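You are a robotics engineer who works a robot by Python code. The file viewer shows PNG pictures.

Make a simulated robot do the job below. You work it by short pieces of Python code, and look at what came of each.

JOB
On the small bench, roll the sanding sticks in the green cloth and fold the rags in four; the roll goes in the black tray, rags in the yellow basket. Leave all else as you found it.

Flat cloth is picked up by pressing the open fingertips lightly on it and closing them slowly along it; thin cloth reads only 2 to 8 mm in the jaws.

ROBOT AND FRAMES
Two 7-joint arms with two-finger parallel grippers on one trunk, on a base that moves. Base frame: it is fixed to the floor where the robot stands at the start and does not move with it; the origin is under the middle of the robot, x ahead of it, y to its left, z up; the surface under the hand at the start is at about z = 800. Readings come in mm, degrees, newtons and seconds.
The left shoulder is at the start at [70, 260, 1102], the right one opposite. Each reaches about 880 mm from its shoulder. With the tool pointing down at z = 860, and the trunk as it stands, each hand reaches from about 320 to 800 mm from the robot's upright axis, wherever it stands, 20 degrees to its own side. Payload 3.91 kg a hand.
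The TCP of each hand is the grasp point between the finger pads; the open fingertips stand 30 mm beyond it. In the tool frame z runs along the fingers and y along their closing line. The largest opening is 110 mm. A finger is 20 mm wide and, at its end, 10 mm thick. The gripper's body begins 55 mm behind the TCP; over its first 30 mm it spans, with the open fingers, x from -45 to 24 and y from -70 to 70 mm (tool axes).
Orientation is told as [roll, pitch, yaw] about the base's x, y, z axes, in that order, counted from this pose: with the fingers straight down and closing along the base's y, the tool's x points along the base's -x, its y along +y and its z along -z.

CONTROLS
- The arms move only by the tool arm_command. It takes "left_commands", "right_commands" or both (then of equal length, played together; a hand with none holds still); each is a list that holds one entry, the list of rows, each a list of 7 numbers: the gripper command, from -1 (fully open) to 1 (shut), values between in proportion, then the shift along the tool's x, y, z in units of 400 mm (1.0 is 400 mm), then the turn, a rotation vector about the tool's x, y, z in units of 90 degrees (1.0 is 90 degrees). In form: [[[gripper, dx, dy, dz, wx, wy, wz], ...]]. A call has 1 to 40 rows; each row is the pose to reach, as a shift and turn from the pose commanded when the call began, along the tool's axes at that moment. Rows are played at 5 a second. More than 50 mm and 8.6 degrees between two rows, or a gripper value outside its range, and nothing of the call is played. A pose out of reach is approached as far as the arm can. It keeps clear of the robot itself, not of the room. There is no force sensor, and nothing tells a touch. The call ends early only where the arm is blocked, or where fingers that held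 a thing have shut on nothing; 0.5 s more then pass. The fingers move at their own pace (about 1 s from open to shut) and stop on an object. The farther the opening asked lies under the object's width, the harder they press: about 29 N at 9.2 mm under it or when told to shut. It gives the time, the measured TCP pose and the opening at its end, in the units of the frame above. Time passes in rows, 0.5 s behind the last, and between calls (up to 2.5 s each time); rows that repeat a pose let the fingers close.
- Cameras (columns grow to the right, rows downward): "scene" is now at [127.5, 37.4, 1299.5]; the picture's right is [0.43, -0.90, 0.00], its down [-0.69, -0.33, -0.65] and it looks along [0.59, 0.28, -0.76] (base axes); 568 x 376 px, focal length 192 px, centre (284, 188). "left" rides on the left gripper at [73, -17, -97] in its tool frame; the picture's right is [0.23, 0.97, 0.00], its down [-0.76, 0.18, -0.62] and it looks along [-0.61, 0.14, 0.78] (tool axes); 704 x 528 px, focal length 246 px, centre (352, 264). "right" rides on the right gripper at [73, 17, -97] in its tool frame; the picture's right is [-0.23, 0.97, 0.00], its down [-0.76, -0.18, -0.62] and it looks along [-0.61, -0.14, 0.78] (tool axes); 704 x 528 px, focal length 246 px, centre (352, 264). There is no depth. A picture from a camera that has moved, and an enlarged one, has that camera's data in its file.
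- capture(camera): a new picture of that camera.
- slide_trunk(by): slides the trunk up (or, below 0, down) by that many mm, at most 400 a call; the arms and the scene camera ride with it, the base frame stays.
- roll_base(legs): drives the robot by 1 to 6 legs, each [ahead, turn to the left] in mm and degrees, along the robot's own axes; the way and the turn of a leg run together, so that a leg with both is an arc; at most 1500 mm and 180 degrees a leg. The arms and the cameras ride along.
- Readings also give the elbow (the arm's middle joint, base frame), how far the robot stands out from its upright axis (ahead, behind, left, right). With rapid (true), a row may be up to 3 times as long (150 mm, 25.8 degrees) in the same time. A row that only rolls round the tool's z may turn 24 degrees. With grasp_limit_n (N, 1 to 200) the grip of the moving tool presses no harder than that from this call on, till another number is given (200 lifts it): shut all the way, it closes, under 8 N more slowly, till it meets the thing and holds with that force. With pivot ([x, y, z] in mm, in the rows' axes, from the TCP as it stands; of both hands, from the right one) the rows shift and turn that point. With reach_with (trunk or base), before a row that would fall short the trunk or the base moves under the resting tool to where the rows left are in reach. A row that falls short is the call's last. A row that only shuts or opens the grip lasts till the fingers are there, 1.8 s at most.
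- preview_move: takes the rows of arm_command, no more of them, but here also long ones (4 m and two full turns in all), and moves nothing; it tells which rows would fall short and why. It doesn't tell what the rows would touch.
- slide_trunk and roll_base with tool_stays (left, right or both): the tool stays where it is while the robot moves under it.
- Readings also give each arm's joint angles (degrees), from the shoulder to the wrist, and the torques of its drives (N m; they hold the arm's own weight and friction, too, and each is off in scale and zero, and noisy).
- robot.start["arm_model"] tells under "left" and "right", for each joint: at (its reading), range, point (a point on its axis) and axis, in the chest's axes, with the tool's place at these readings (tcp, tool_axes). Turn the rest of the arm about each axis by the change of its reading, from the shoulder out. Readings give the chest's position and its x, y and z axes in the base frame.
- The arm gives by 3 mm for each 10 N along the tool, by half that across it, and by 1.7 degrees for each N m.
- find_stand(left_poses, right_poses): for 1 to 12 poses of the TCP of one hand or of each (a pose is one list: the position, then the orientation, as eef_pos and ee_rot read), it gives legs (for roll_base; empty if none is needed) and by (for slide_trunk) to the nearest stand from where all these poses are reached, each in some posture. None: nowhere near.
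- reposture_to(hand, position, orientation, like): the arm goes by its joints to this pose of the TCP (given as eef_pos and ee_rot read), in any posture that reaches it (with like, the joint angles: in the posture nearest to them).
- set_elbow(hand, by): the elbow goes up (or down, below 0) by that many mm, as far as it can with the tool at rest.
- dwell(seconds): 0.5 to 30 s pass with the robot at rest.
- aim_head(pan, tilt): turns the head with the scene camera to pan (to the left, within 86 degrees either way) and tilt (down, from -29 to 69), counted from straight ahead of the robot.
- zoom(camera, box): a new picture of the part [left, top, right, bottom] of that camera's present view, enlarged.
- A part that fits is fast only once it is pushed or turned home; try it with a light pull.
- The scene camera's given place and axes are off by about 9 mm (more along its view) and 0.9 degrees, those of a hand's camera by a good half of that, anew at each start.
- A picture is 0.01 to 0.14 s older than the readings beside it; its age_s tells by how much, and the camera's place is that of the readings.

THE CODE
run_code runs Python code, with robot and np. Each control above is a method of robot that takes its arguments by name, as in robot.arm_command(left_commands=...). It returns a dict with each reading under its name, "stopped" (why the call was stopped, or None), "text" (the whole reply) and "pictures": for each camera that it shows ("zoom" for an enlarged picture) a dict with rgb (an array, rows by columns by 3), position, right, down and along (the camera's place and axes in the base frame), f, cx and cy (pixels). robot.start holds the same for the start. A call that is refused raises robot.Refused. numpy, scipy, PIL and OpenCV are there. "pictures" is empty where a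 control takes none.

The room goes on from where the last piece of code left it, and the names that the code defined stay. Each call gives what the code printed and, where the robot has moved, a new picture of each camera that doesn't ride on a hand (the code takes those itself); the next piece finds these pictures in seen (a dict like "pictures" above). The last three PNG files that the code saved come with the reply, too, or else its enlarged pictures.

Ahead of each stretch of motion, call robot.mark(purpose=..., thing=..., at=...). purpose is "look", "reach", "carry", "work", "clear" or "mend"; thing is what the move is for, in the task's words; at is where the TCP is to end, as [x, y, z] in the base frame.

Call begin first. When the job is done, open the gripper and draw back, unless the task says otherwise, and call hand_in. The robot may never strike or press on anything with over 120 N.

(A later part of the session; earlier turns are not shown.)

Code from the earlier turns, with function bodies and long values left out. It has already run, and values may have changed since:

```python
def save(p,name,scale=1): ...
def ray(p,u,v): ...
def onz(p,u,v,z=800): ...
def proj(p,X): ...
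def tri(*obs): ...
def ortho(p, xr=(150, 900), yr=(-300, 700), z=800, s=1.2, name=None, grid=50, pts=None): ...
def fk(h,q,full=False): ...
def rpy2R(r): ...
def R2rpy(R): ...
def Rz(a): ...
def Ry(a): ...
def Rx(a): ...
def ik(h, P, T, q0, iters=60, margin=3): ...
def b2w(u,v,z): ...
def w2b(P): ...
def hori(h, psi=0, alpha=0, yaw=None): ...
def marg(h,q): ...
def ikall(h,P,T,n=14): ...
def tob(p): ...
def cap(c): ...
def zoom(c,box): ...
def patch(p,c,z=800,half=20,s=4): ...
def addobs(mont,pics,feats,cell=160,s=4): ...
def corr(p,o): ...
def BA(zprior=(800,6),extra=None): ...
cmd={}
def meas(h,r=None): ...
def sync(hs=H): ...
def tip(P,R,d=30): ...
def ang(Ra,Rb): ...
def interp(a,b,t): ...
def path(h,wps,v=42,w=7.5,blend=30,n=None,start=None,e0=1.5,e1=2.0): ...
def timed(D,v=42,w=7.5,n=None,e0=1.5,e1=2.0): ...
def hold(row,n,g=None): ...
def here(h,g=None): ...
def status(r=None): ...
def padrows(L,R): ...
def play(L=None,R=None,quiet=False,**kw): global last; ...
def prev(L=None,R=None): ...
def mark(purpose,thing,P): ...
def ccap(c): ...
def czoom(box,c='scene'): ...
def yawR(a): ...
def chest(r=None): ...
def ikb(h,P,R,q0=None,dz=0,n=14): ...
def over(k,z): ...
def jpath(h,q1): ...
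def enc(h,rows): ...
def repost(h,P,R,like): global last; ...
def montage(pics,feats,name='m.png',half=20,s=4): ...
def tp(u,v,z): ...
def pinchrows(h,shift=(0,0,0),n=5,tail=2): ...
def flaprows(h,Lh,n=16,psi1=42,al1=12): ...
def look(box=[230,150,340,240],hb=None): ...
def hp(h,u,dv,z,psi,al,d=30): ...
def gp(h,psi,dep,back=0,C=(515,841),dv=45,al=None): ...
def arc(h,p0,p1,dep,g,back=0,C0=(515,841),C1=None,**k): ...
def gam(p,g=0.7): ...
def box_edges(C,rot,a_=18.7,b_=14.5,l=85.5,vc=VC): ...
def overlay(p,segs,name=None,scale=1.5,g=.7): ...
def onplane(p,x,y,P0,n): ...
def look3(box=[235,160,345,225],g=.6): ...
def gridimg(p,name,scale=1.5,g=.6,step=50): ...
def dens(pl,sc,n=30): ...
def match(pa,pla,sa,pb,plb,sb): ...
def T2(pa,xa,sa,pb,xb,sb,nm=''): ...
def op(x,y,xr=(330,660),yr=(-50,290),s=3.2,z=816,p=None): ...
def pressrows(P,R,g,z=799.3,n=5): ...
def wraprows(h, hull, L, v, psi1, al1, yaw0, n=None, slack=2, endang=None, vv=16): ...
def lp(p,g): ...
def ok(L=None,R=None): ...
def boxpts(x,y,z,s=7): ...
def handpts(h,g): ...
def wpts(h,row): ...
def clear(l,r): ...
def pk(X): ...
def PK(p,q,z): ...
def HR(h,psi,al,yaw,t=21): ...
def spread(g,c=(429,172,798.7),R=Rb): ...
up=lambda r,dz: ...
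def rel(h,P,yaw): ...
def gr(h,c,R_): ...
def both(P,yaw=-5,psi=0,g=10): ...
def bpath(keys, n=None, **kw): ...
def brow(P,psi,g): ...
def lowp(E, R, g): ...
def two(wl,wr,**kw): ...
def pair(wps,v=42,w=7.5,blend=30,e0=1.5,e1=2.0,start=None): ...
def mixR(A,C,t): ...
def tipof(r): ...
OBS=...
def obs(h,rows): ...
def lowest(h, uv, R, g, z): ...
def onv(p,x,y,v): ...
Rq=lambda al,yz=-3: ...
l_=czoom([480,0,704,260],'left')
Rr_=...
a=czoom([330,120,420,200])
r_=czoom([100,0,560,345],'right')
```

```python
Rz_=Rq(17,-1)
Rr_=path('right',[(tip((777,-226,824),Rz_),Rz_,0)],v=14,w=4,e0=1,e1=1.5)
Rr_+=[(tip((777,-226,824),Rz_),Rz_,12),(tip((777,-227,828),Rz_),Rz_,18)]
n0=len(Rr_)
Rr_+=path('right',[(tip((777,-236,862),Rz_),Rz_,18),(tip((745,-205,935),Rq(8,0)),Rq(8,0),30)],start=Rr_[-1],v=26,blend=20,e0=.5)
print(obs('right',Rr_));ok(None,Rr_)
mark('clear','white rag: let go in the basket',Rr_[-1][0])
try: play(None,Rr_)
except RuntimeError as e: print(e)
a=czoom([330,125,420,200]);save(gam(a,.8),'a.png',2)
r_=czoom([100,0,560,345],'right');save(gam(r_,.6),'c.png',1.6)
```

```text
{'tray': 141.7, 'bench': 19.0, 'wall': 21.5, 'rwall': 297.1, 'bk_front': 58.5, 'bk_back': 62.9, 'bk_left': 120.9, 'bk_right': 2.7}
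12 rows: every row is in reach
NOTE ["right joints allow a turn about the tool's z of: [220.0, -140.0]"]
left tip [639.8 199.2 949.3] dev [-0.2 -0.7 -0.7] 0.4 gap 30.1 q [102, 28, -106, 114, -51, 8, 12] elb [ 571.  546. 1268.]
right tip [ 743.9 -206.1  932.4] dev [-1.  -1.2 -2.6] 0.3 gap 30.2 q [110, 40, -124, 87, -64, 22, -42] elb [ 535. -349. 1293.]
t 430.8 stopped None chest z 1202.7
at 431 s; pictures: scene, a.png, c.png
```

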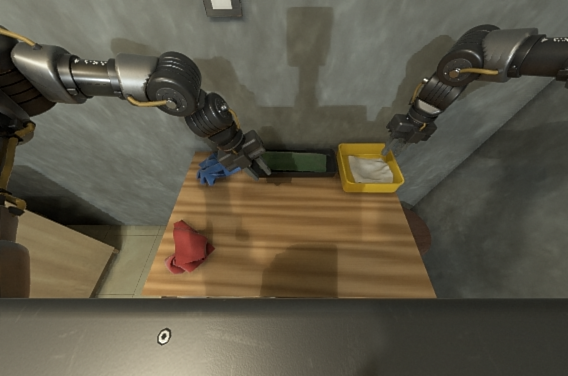

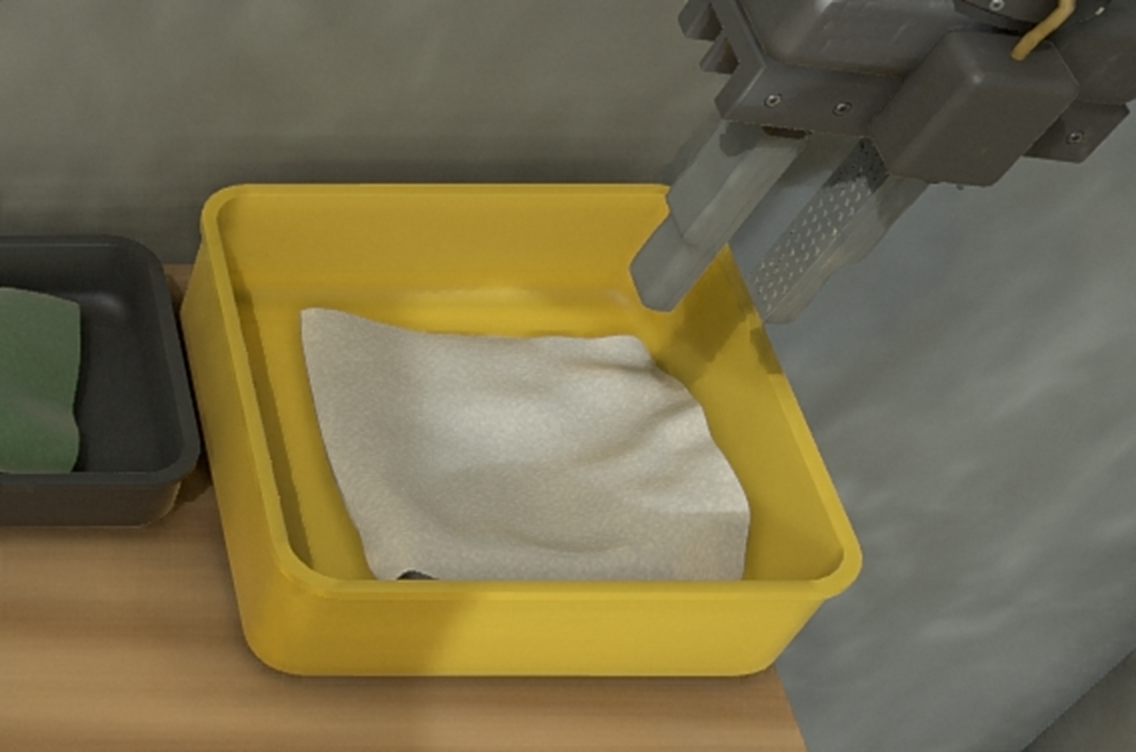

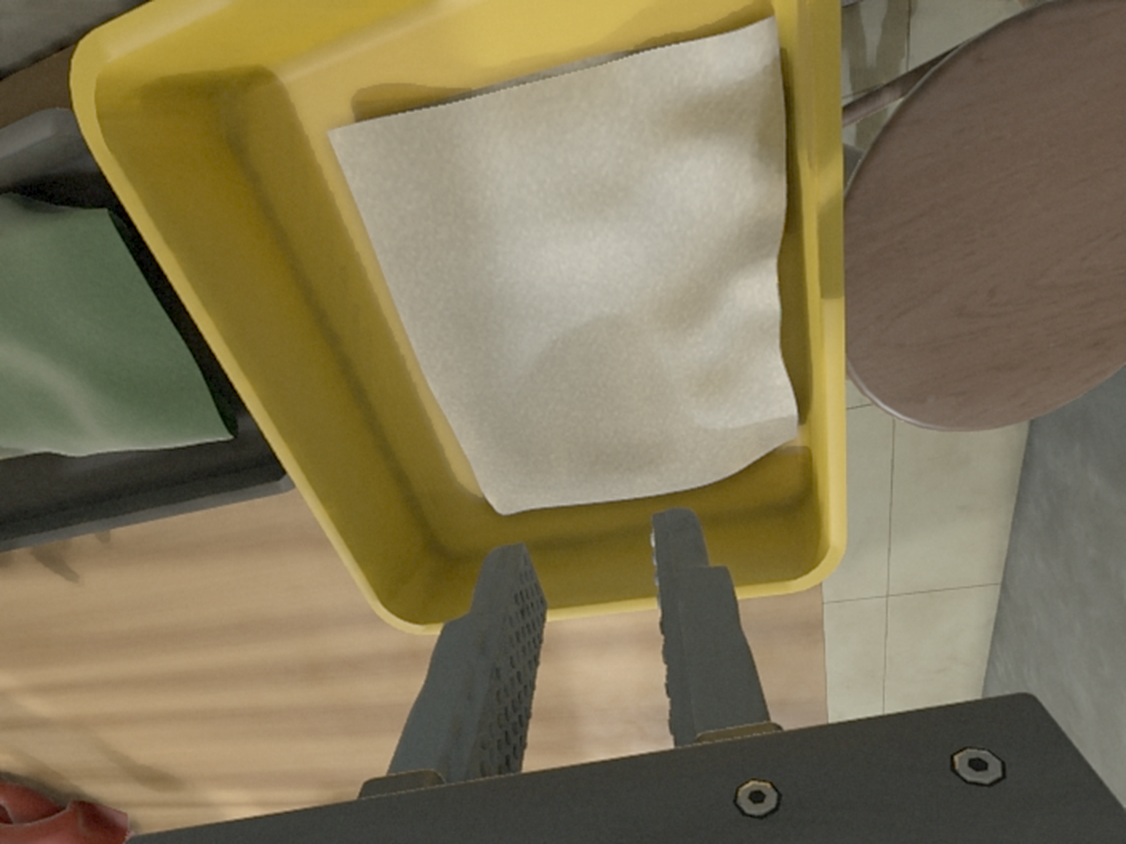

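```python
print('white top',T2(a,(303,310),2,r_,(329,131),1.6),T2(a,(640,338),2,r_,(774,16),1.6),T2(a,(745,575),2,r_,(798,432),1.6))
zs=czoom([190,143,250,190]);save(gam(zs,.7),'a.png',2)
r_=ccap('right');save(gam(r_,.6),'c.png',1.3)
zl=czoom([0,190,130,320],'left');save(gam(zl,.6),'b.png',1.4)
```

```text
[ 849.3 -122.3  817.6] 0.1
 [ 841.4 -261.7  809.7] 1.5
 [ 719.8 -263.8  812.7] 0.8
white top [ 849.30288077 -122.25061803  817.61820099] [ 841.36909759 -261.73038194  809.71868465] [ 719.81246721 -263.78990304  812.74027266]
at 431 s; pictures: a.png, c.png, b.png
```

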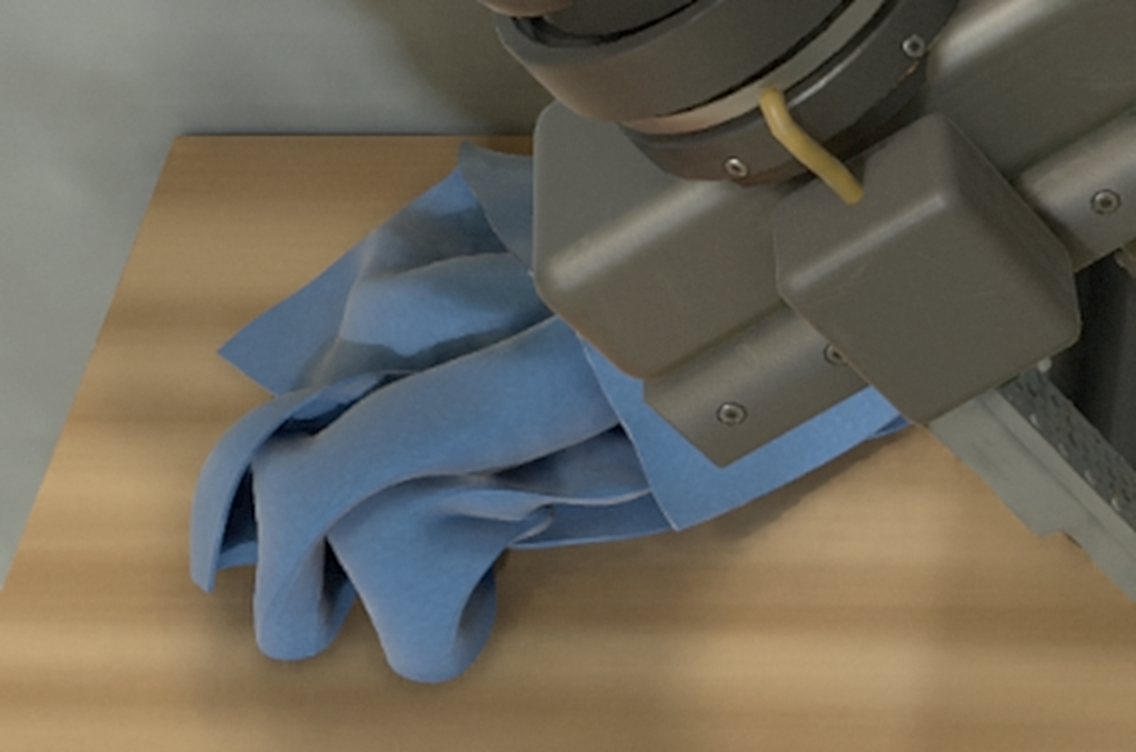

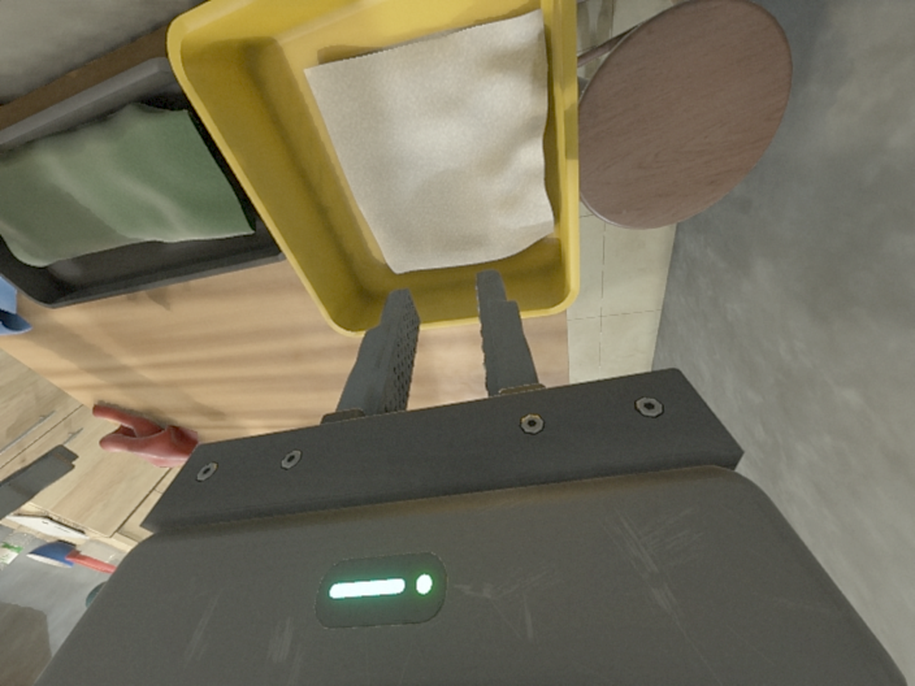

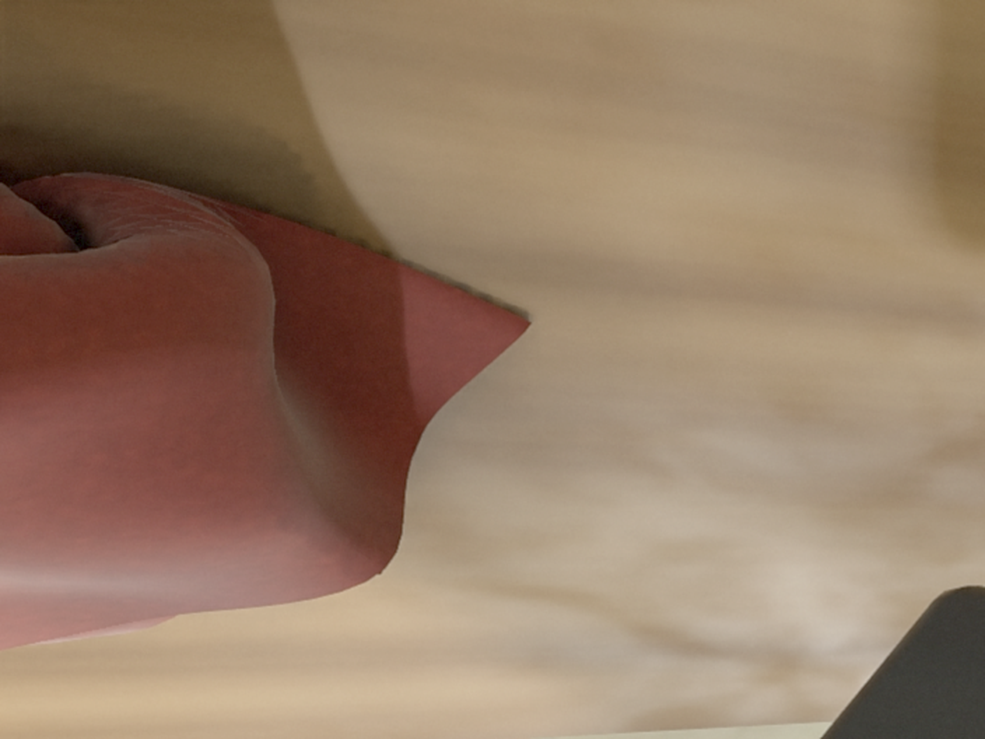

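```python
RlA=Rz(25)@hori('left',0,35,180)
RrA=hori('right',0,35,100)
Lr,Rr_=two([(tip((680,370,945),mixR(cmd['left'][1],RlA,.6)),mixR(cmd['left'][1],RlA,.6),30),(tip((728,432,895),RlA),RlA,30)],
           [(tip((660,-60,960),mixR(cmd['right'][1],RrA,.45)),mixR(cmd['right'][1],RrA,.45),36),(tip((640,170,925),RrA),RrA,36)],blend=60,v=44,w=7.5)
print(obs('left',Lr),obs('right',Rr_),min(clear(l,r) for l,r in zip(Lr,Rr_)));ok(Lr,Rr_)
mark('reach','blue rag: a corner',Lr[-1][0])
play(Lr,Rr_)
a=czoom([190,143,255,192]);save(gam(a,.7),'a.png',2)
l_=ccap('left');save(gam(l_,.6),'b.png',1.5)
r_=ccap('right');save(gam(r_,.6),'c.png',1.5)
```

```text
{'tray': 132.9, 'bench': 80.4, 'wall': 103.6, 'rwall': 851.5, 'bk_front': 276.8, 'bk_back': 350.5, 'bk_left': 276.8, 'bk_right': 463.8} {'tray': 115.2, 'bench': 116.3, 'wall': 56.9, 'rwall': 378.5, 'bk_front': 80.2, 'bk_back': 142.5, 'bk_left': 87.9, 'bk_right': 84.8} 236.63813265583312
13 rows: every row is in reach
NOTE ["left joints allow a turn about the tool's z of: [160.0, -200.0]", "right joints allow a turn about the tool's z of: [100.0, -260.0]"]
left tip [728.1 431.3 894.6] dev [ 0.  -0.7 -0.4] 0.2 gap 30.1 q [95, 57, -112, 100, -39, 13, -20] elb [ 457.  695. 1212.]
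right tip [639.6 170.  924. ] dev [-0.4 -0.1 -1.1] 0.4 gap 36.3 q [89, 21, -96, 108, -49, -2, 77] elb [ 603. -232. 1192.]
t 433.9 stopped None chest z 1203.1
at 434 s; pictures: scene, a.png, b.png, c.png
```

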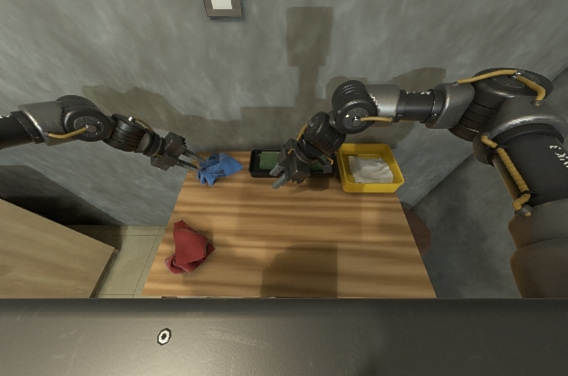

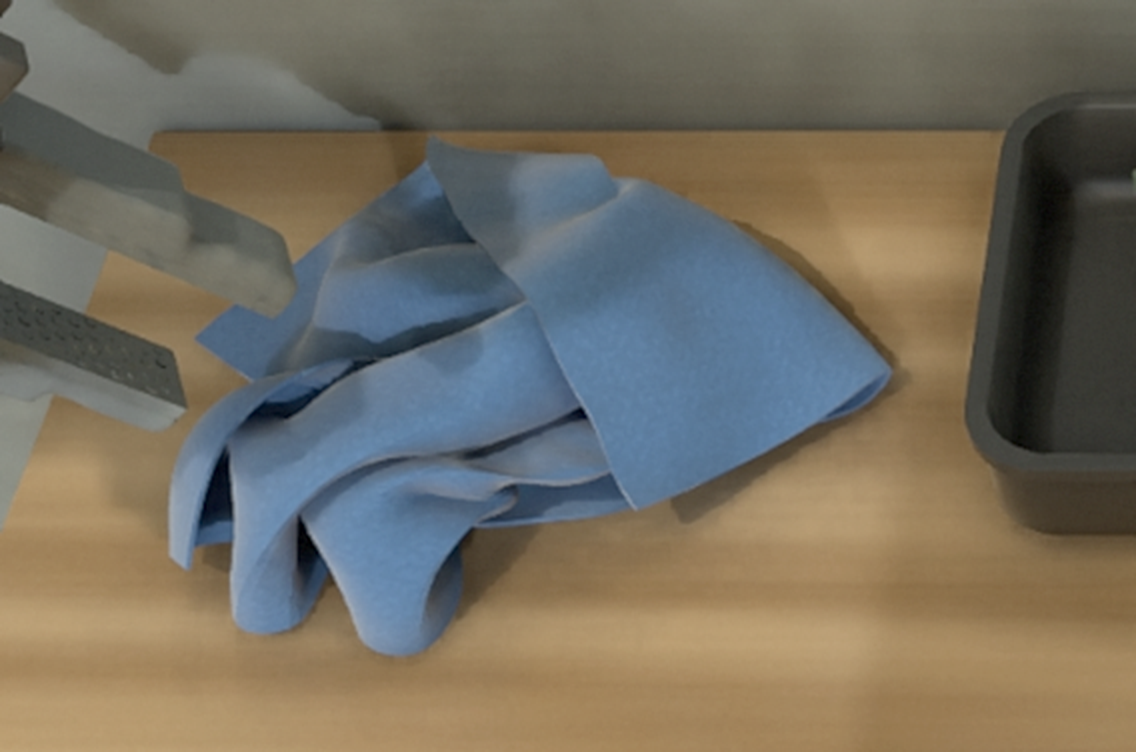

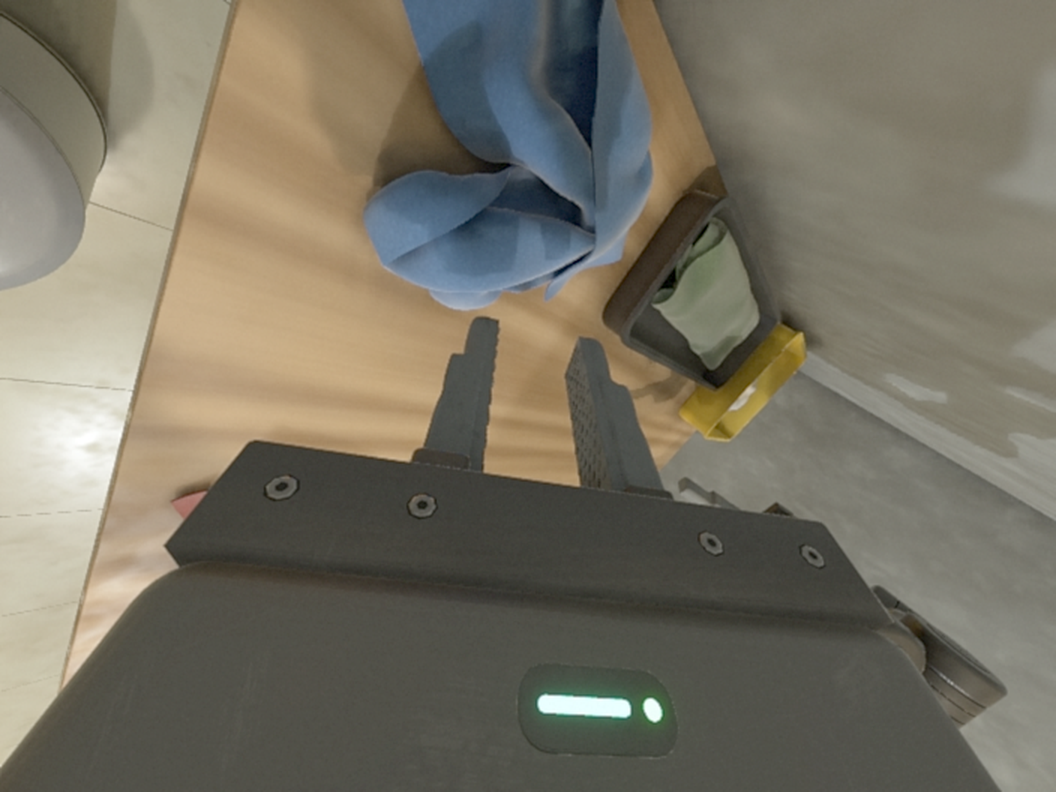

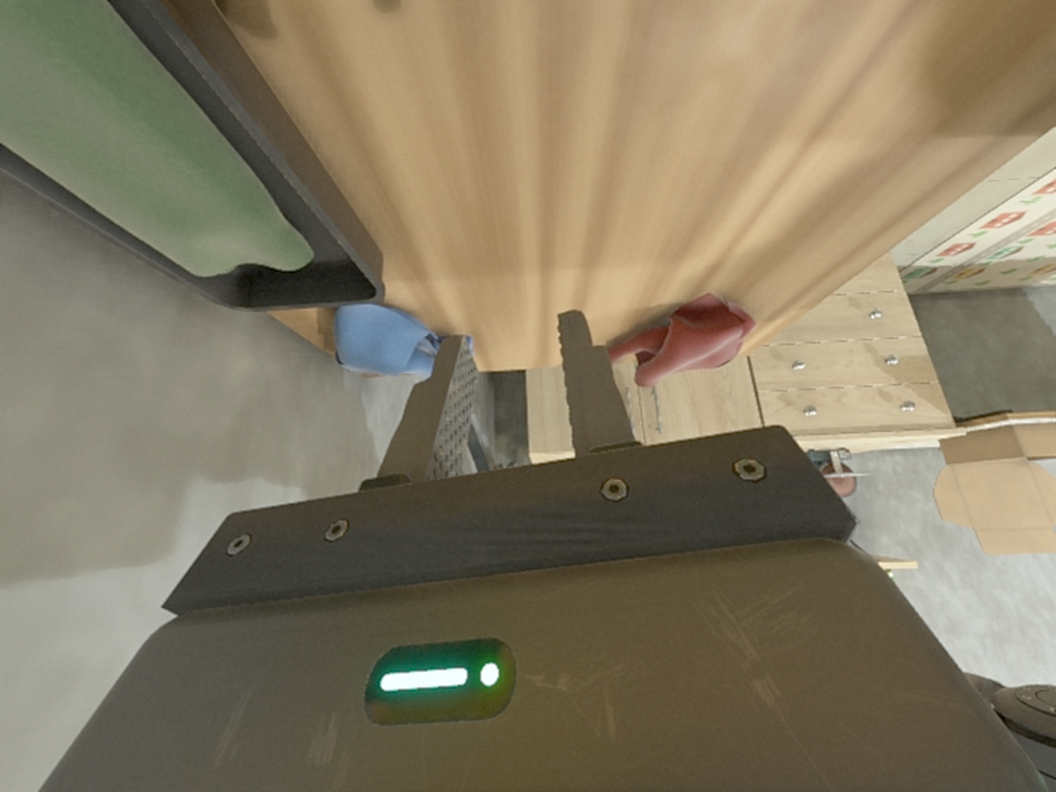

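```python
status()
a=czoom([190,143,255,192]);save(gam(a,.7),'a.png',2)
zl=czoom([235,90,445,220],'left');save(gam(zl,.6),'b.png',1.6)
zr=czoom([215,185,325,265],'right');save(gam(zr,.6),'c.png',1.6)
l_=ccap('left')
T2(a,(636,510),2,l_,(546,299),1.5,'A')
```

```text
left tip [728.1 431.3 894.6] dev [ 0.  -0.7 -0.4] 0.2 gap 30.1 q [95, 57, -112, 100, -39, 13, -20] elb [ 457.  695. 1212.]
right tip [639.6 170.  924. ] dev [-0.4 -0.1 -1.1] 0.4 gap 36.3 q [89, 21, -96, 108, -49, -2, 77] elb [ 603. -232. 1192.]
t 433.9 stopped None chest z 1203.1
A [737.6 358.7 820.9] 0.6
at 434 s; pictures: a.png, b.png, c.png
```

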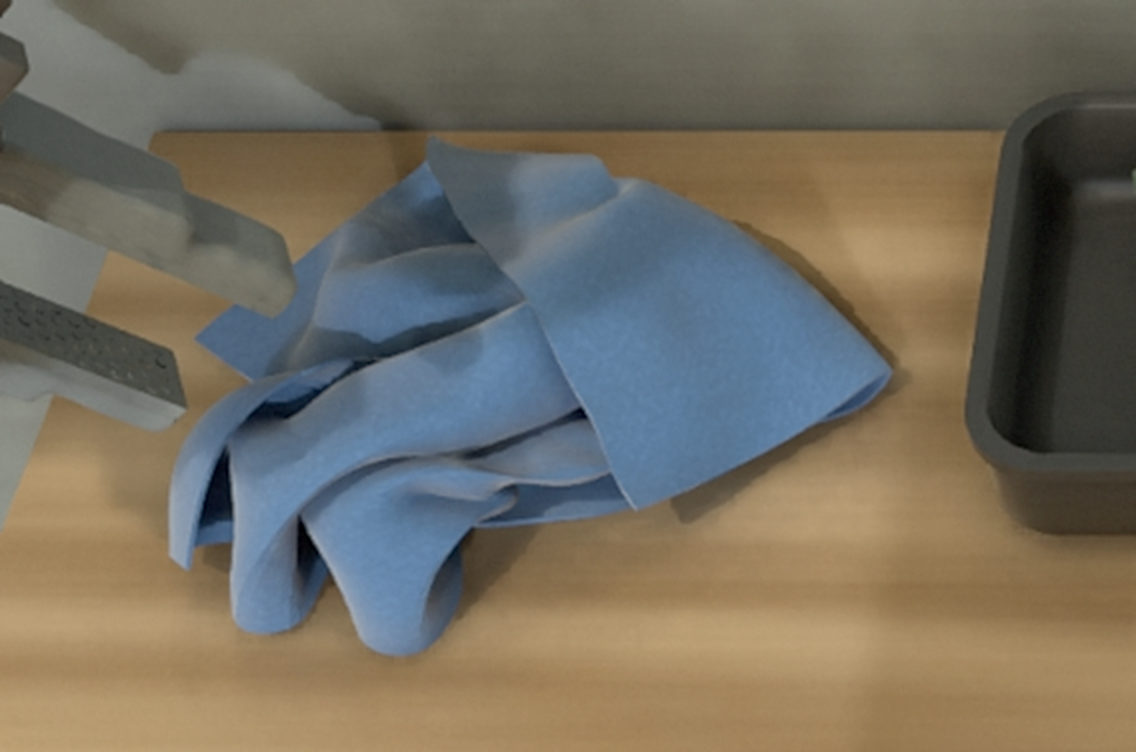

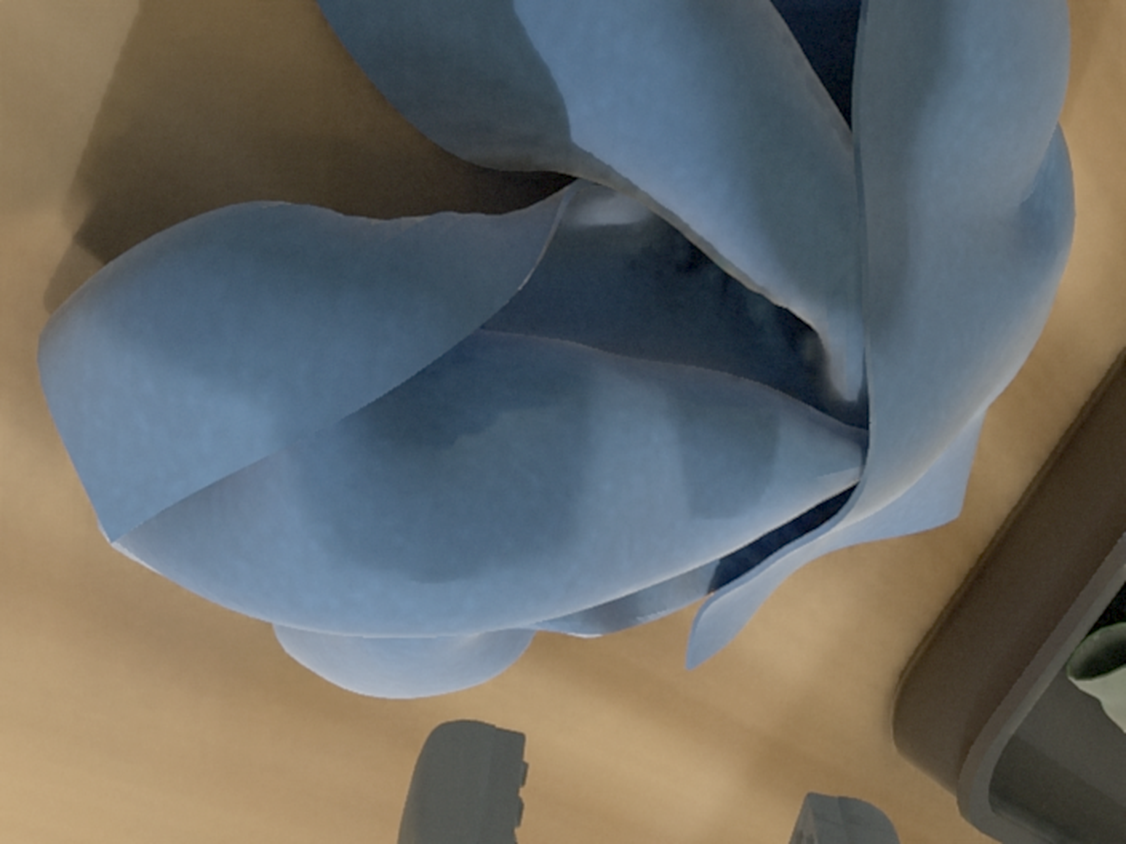

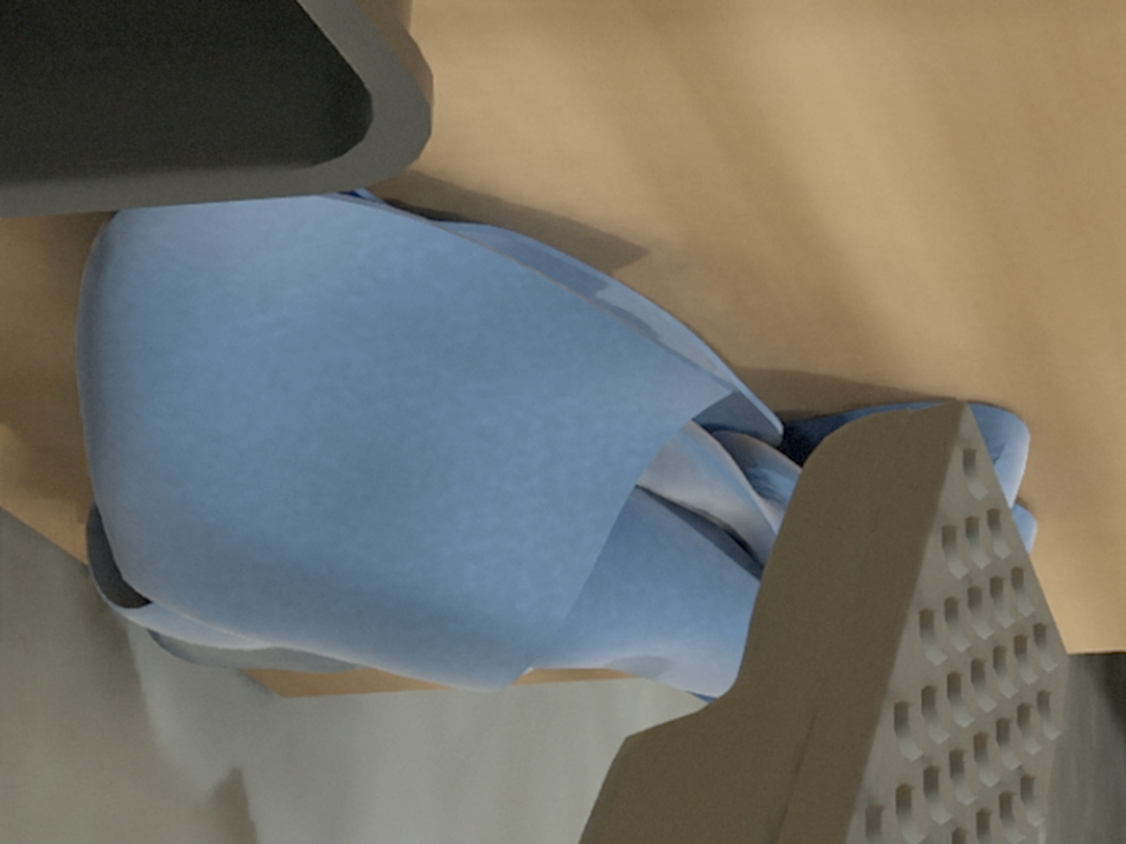

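```python
T2(a,(636,510),2,zr,(733,392),1.6,'A');T2(zl,(690,669),1.6,zr,(733,392),1.6,'A')
print('e1');match(a,[(615,470),(590,425),(560,365),(527,300)],2,zl,[(690,669),(693,620),(710,595),(770,555),(840,520),(862,480),(868,400),(862,250)],1.6)
print('e2');match(a,[(690,490),(750,462),(820,422)],2,zr,[(733,392),(650,335),(560,283),(450,232),(330,197)],1.6)
print('under');match(a,[(620,510),(560,520),(480,527)],2,zr,[(450,222),(520,233),(600,270),(680,325),(740,385),(781,425),(780,445)],1.6)
print('wrinkle');match(a,[(605,472),(560,482),(520,480)],2,zr,[(690,420),(730,460),(760,500),(780,540)],1.6)
T2(a,(188,570),2,zl,(112,542),1.6,'C');print('B',onz(a,98,170,802))
```

```text
A [737.3 358.8 821.5] 0.7
A [737.1 358.5 822.1] 0.5
e1
(np.float64(615.0), np.float64(470.0)) [747.9 365.7 822.8] 0.1 (704, 603)
(np.float64(590.0), np.float64(425.0)) [755.4 371.1 831.3] 0.0 (740, 575)
(np.float64(560.0), np.float64(365.0)) [764.7 377.2 843.3] 0.1 (798, 541)
(np.float64(527.0), np.float64(300.0)) [776.3 384.8 854. ] 0.0 (862, 480)
e2
(np.float64(690.0), np.float64(490.0)) [744.  346.8 820.1] 0.0 (664, 344)
(np.float64(750.0), np.float64(462.0)) [757.8 335.4 814.2] 0.0 (538, 273)
(np.float64(820.0), np.float64(422.0)) [772.3 320.  812.9] 0.1 (386, 213)
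under
(np.float64(620.0), np.float64(510.0)) [744.  366.6 811.7] 0.0 (710, 355)
(np.float64(560.0), np.float64(520.0)) [736.4 378.6 817.7] 0.6 (781, 425)
(np.float64(480.0), np.float64(527.0)) [744.1 404.1 805.1] 1.0 (781, 425)
wrinkle
(np.float64(605.0), np.float64(472.0)) [731.9 360.1 842. ] 0.0 (771, 521)
(np.float64(560.0), np.float64(482.0)) [744.1 378.7 823.1] 0.5 (730, 460)
(np.float64(520.0), np.float64(480.0)) [755.1 394.8 809.7] 0.0 (698, 428)
C [715.8 464.7 822.5] 0.4
B [808.24186358 495.30276503 802.        ]
at 434 s; pictures: none, as the robot has not moved
```

```python
Rb=Rz(72)@hori('left',0,58,180)
fd=Rb[:2,2]/np.linalg.norm(Rb[:2,2]);print(fd)
A0=np.array([737.3,358.6])
side=np.array([-fd[1],fd[0]])
Ep=lambda s,z:np.r_[A0+fd*s+side*1.5,z]
Lr=path('left',[(tip((700,385,872),mixR(cmd['left'][1],Rb,.7)),mixR(cmd['left'][1],Rb,.7),30),(lowp(Ep(-16,813.5),Rb,30),Rb,30),(lowp(Ep(14,813),Rb,30),Rb,30)],v=20,w=7.5,blend=[25,10,0])
print(obs('left',Lr),min(clear(l,here('right')) for l in Lr));ok(Lr)
mark('reach','blue rag: top corner',Lr[-1][0])
play(Lr)
zl=czoom([250,140,470,305],'left');save(gam(zl,.6),'b.png',1.5)
zr=czoom([215,185,325,265],'right');save(gam(zr,.6),'c.png',1.5)
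```

```text
[ 0.95105652 -0.30901699]
{'tray': 61.5, 'bench': 4.2, 'wall': 110.4, 'rwall': 1002.5, 'bk_front': 400.5, 'bk_back': 424.3, 'bk_left': 400.5, 'bk_right': 596.2} 153.78670536722322
11 rows: every row is in reach
NOTE ["left joints allow a turn about the tool's z of: [170.0, -200.0]"]
left tip [758.5 352.6 825.5] dev [-0.1 -0.4 -0.2] 0.4 gap 30.1 q [64, 50, -107, 112, 12, -46, -10] elb [ 462.  664. 1077.]
right tip [639.5 169.9 924.1] dev [-0.5 -0.3 -1. ] 0.3 gap 36.3 q [89, 21, -96, 108, -49, -1, 77] elb [ 603. -232. 1192.]
t 436.5 stopped None chest z 1202.7
at 437 s; pictures: scene, b.png, c.png
```

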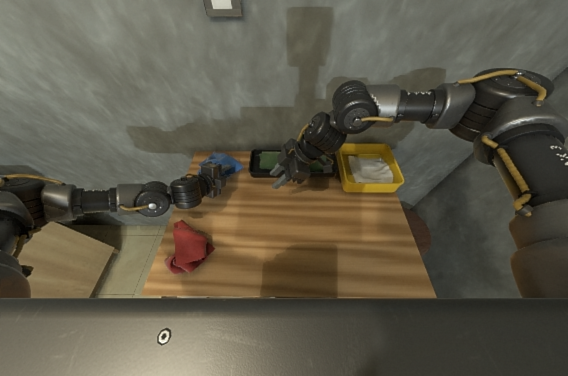

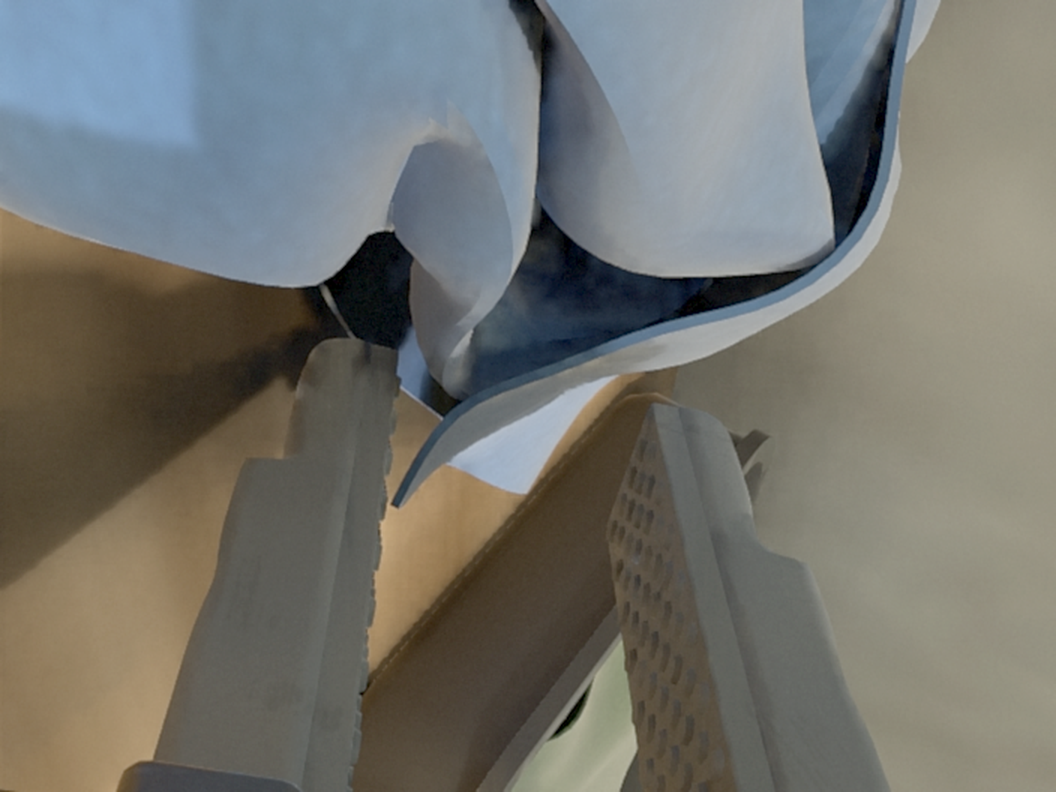

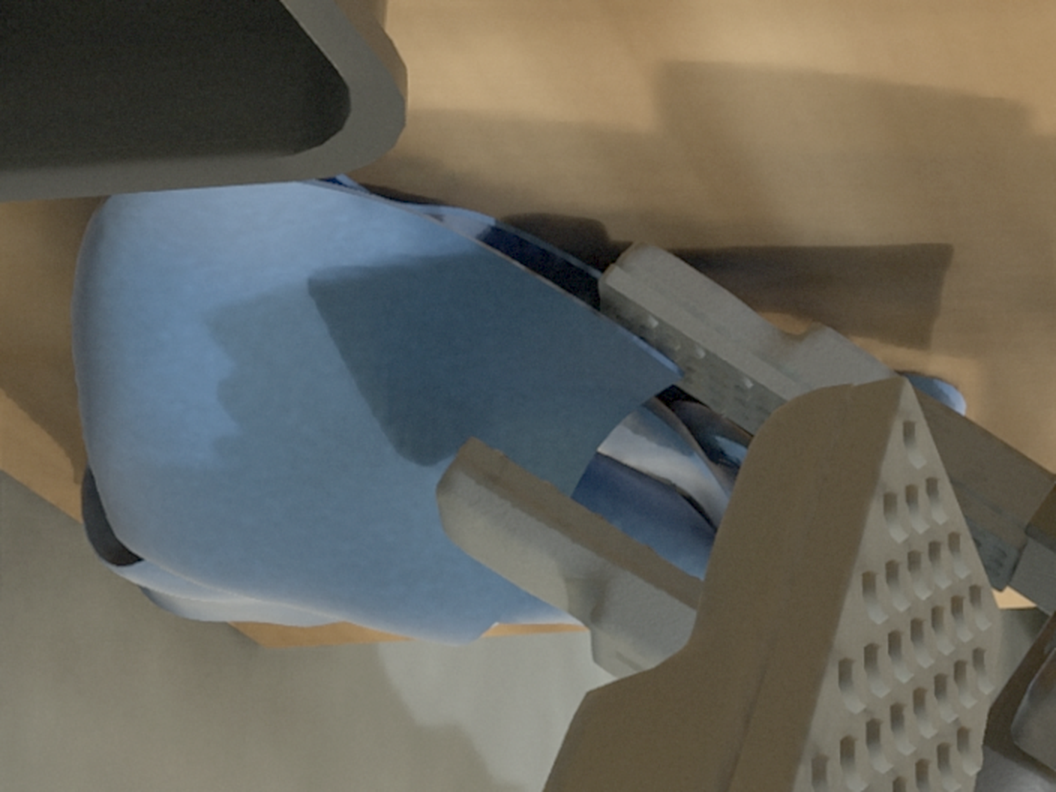

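```python
Lr=[(lowp(Ep(14,z),Rb,g),Rb,g) for z,g in [(814,22),(815.5,13),(817,5),(818,0),(818,0)]]
print(obs('left',Lr))
try: play(Lr)
except RuntimeError as e: print(e)
zl=czoom([250,140,470,305],'left');save(gam(zl,.6),'b.png',1.3)
```

```text
{'tray': 61.6, 'bench': 3.4, 'wall': 122.7, 'rwall': 1003.2, 'bk_front': 401.0, 'bk_back': 426.6, 'bk_left': 401.0, 'bk_right': 596.7}
NOTE ["left joints allow a turn about the tool's z of: [170.0, -200.0]"]
left tip [750.8 354.8 817.8] dev [-0.2 -0.8 -0.2] 0.3 gap 2.2 q [62, 50, -107, 113, 15, -46, -12] elb [ 458.  665. 1071.]
right tip [639.6 169.9 924.1] dev [-0.4 -0.3 -1. ] 0.3 gap 36.3 q [89, 21, -96, 108, -49, -1, 77] elb [ 603. -232. 1192.]
t 437.6 stopped None chest z 1202.7
at 438 s; pictures: scene, b.png
```

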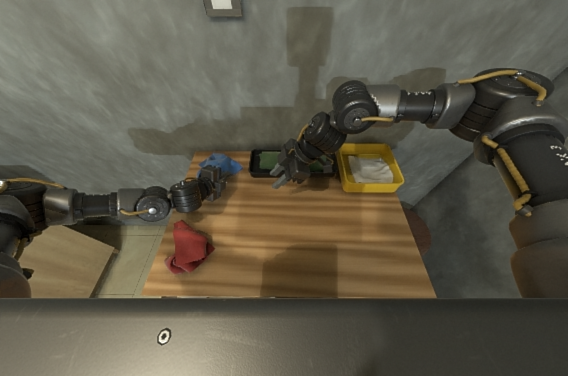

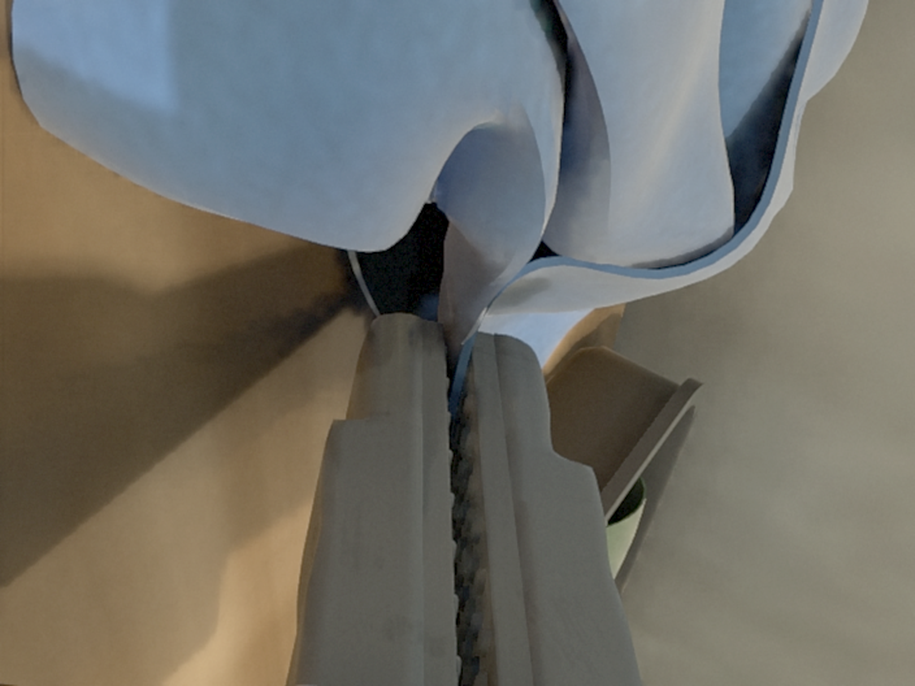

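```python
Rh=hori('left',-18,12,268)
RrH=Rz(-20)@hori('right',0,68,90)
Lr=path('left',[(tip((748,366,930),mixR(Rb,Rh,.4)),mixR(Rb,Rh,.4),0),(tip((722,355,1110),mixR(Rb,Rh,.9)),mixR(Rb,Rh,.9),0),(tip((650,285,1160),Rh),Rh,0)],v=40,w=7.5,blend=[40,60,0],e1=4)
Rr_=path('right',[(tip((585,105,930),RrH),RrH,40)],n=len(Lr),e1=4)
print(obs('left',Lr),obs('right',Rr_),min(clear(l,r) for l,r in zip(Lr,Rr_)));ok(Lr,Rr_)
mark('carry','blue rag: lift by the corner so it hangs open',Lr[-1][0])
try: play(Lr,Rr_)
except RuntimeError as e: print(e)
a=czoom([165,80,300,225]);save(gam(a,.7),'a.png',2)
l_=ccap('left');save(gam(l_,.6),'b.png',1.4)
r_=ccap('right');save(gam(r_,.6),'c.png',1.4)
```

```text
{'tray': 66.1, 'bench': 18.8, 'wall': 133.8, 'rwall': 931.0, 'bk_front': 404.3, 'bk_back': 434.1, 'bk_left': 404.3, 'bk_right': 599.8} {'tray': 115.3, 'bench': 83.6, 'wall': 182.2, 'rwall': 467.0, 'bk_front': 113.7, 'bk_back': 254.5, 'bk_left': 113.7, 'bk_right': 228.1} 156.59816639333644
13 rows: every row is in reach
NOTE ["left joints allow a turn about the tool's z of: [260.0, -80.0]", "right joints allow a turn about the tool's z of: [110.0, -230.0]"]
left tip [ 649.4  285.1 1159.2] dev [-0.7  0.3 -0.9] 0.5 gap 2.2 q [133, 33, -100, 121, -69, 20, 89] elb [ 476.  574. 1426.]
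right tip [584.9 104.8 929.2] dev [-0.1 -0.2 -0.8] 0.1 gap 40.3 q [57, 49, -89, 133, -9, -22, 63] elb [ 470. -391. 1054.]
t 440.7 stopped None chest z 1202.1
at 443 s; pictures: scene, a.png, b.png, c.png
```

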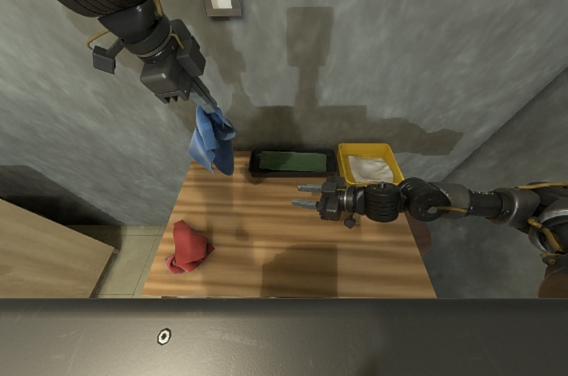

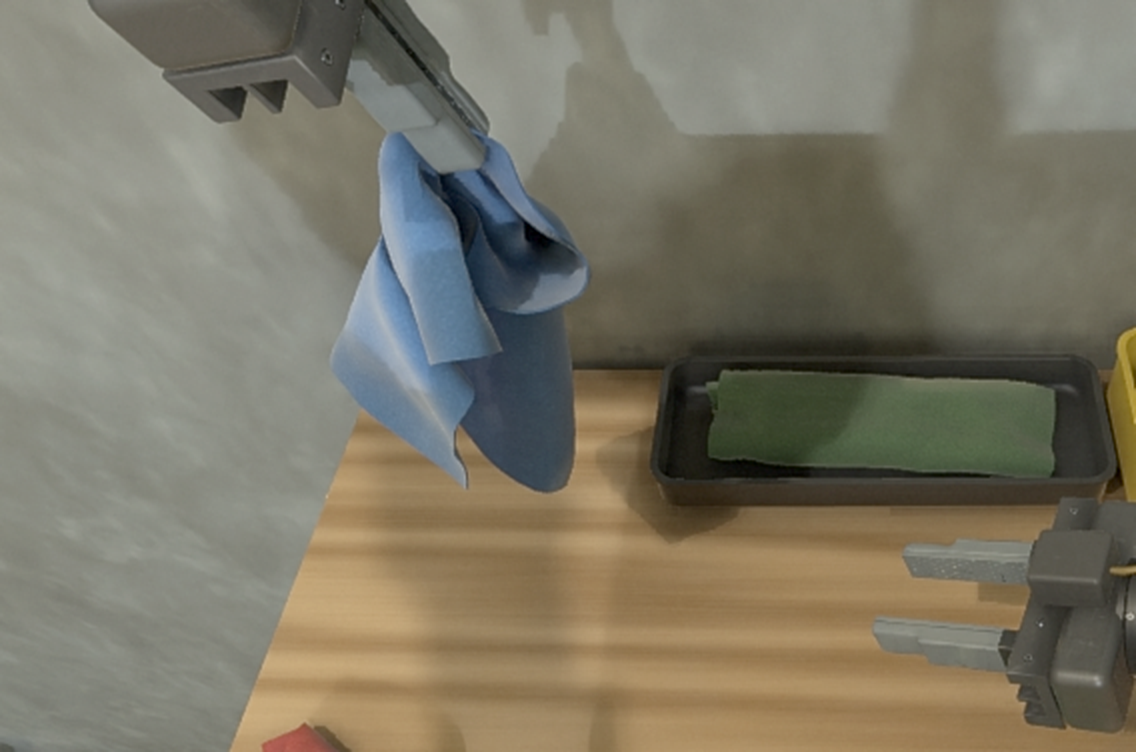

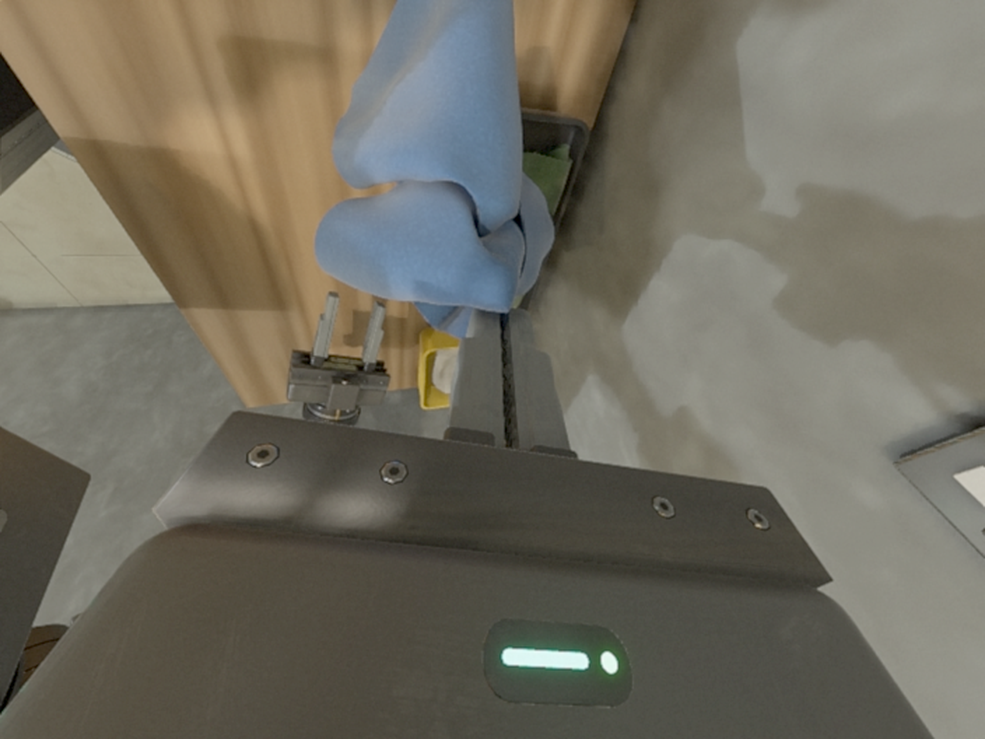

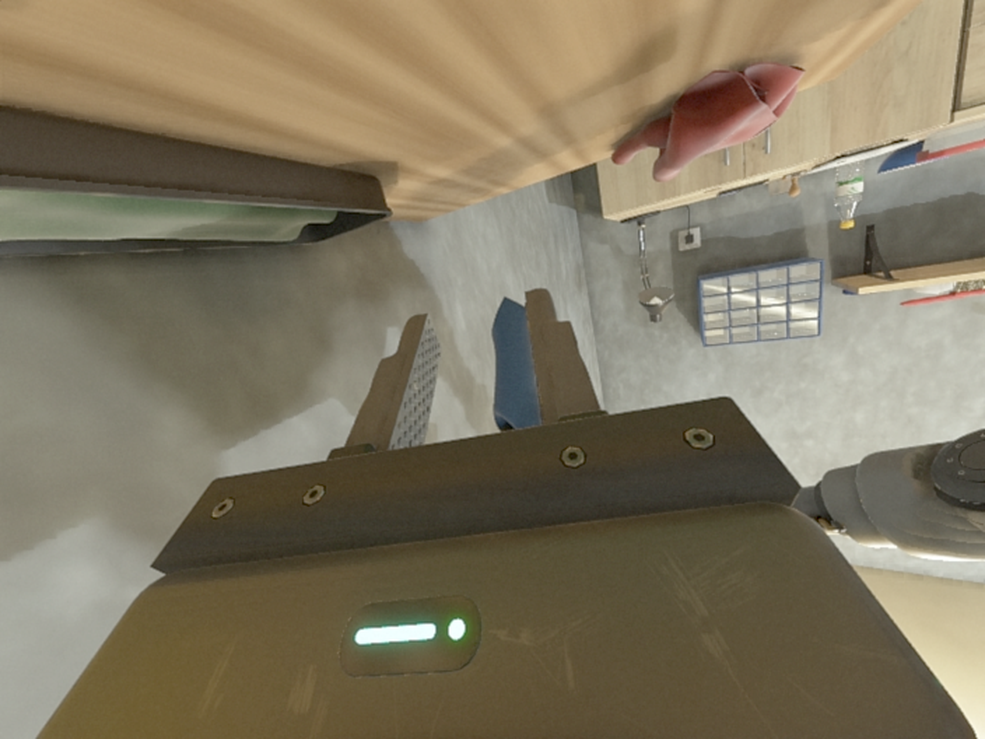

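```python
a=czoom([182,98,245,182]);
im=gam(a,.6);save(im,'a.png',2.4)
zl=czoom([210,0,420,250],'left');save(gam(zl,.6),'b.png',1.5)
zr=czoom([320,195,420,315],'right');save(gam(zr,.5),'c.png',1.3)
print(a['position'],zl['position'],zr['position'])
```

```text
[ 288.75090028  129.53044959 1393.37697724] [ 597.63994825  387.57943635 1260.14308628] [511.93787971 -28.57903886 910.78718091]
at 443 s; pictures: a.png, b.png, c.png
```

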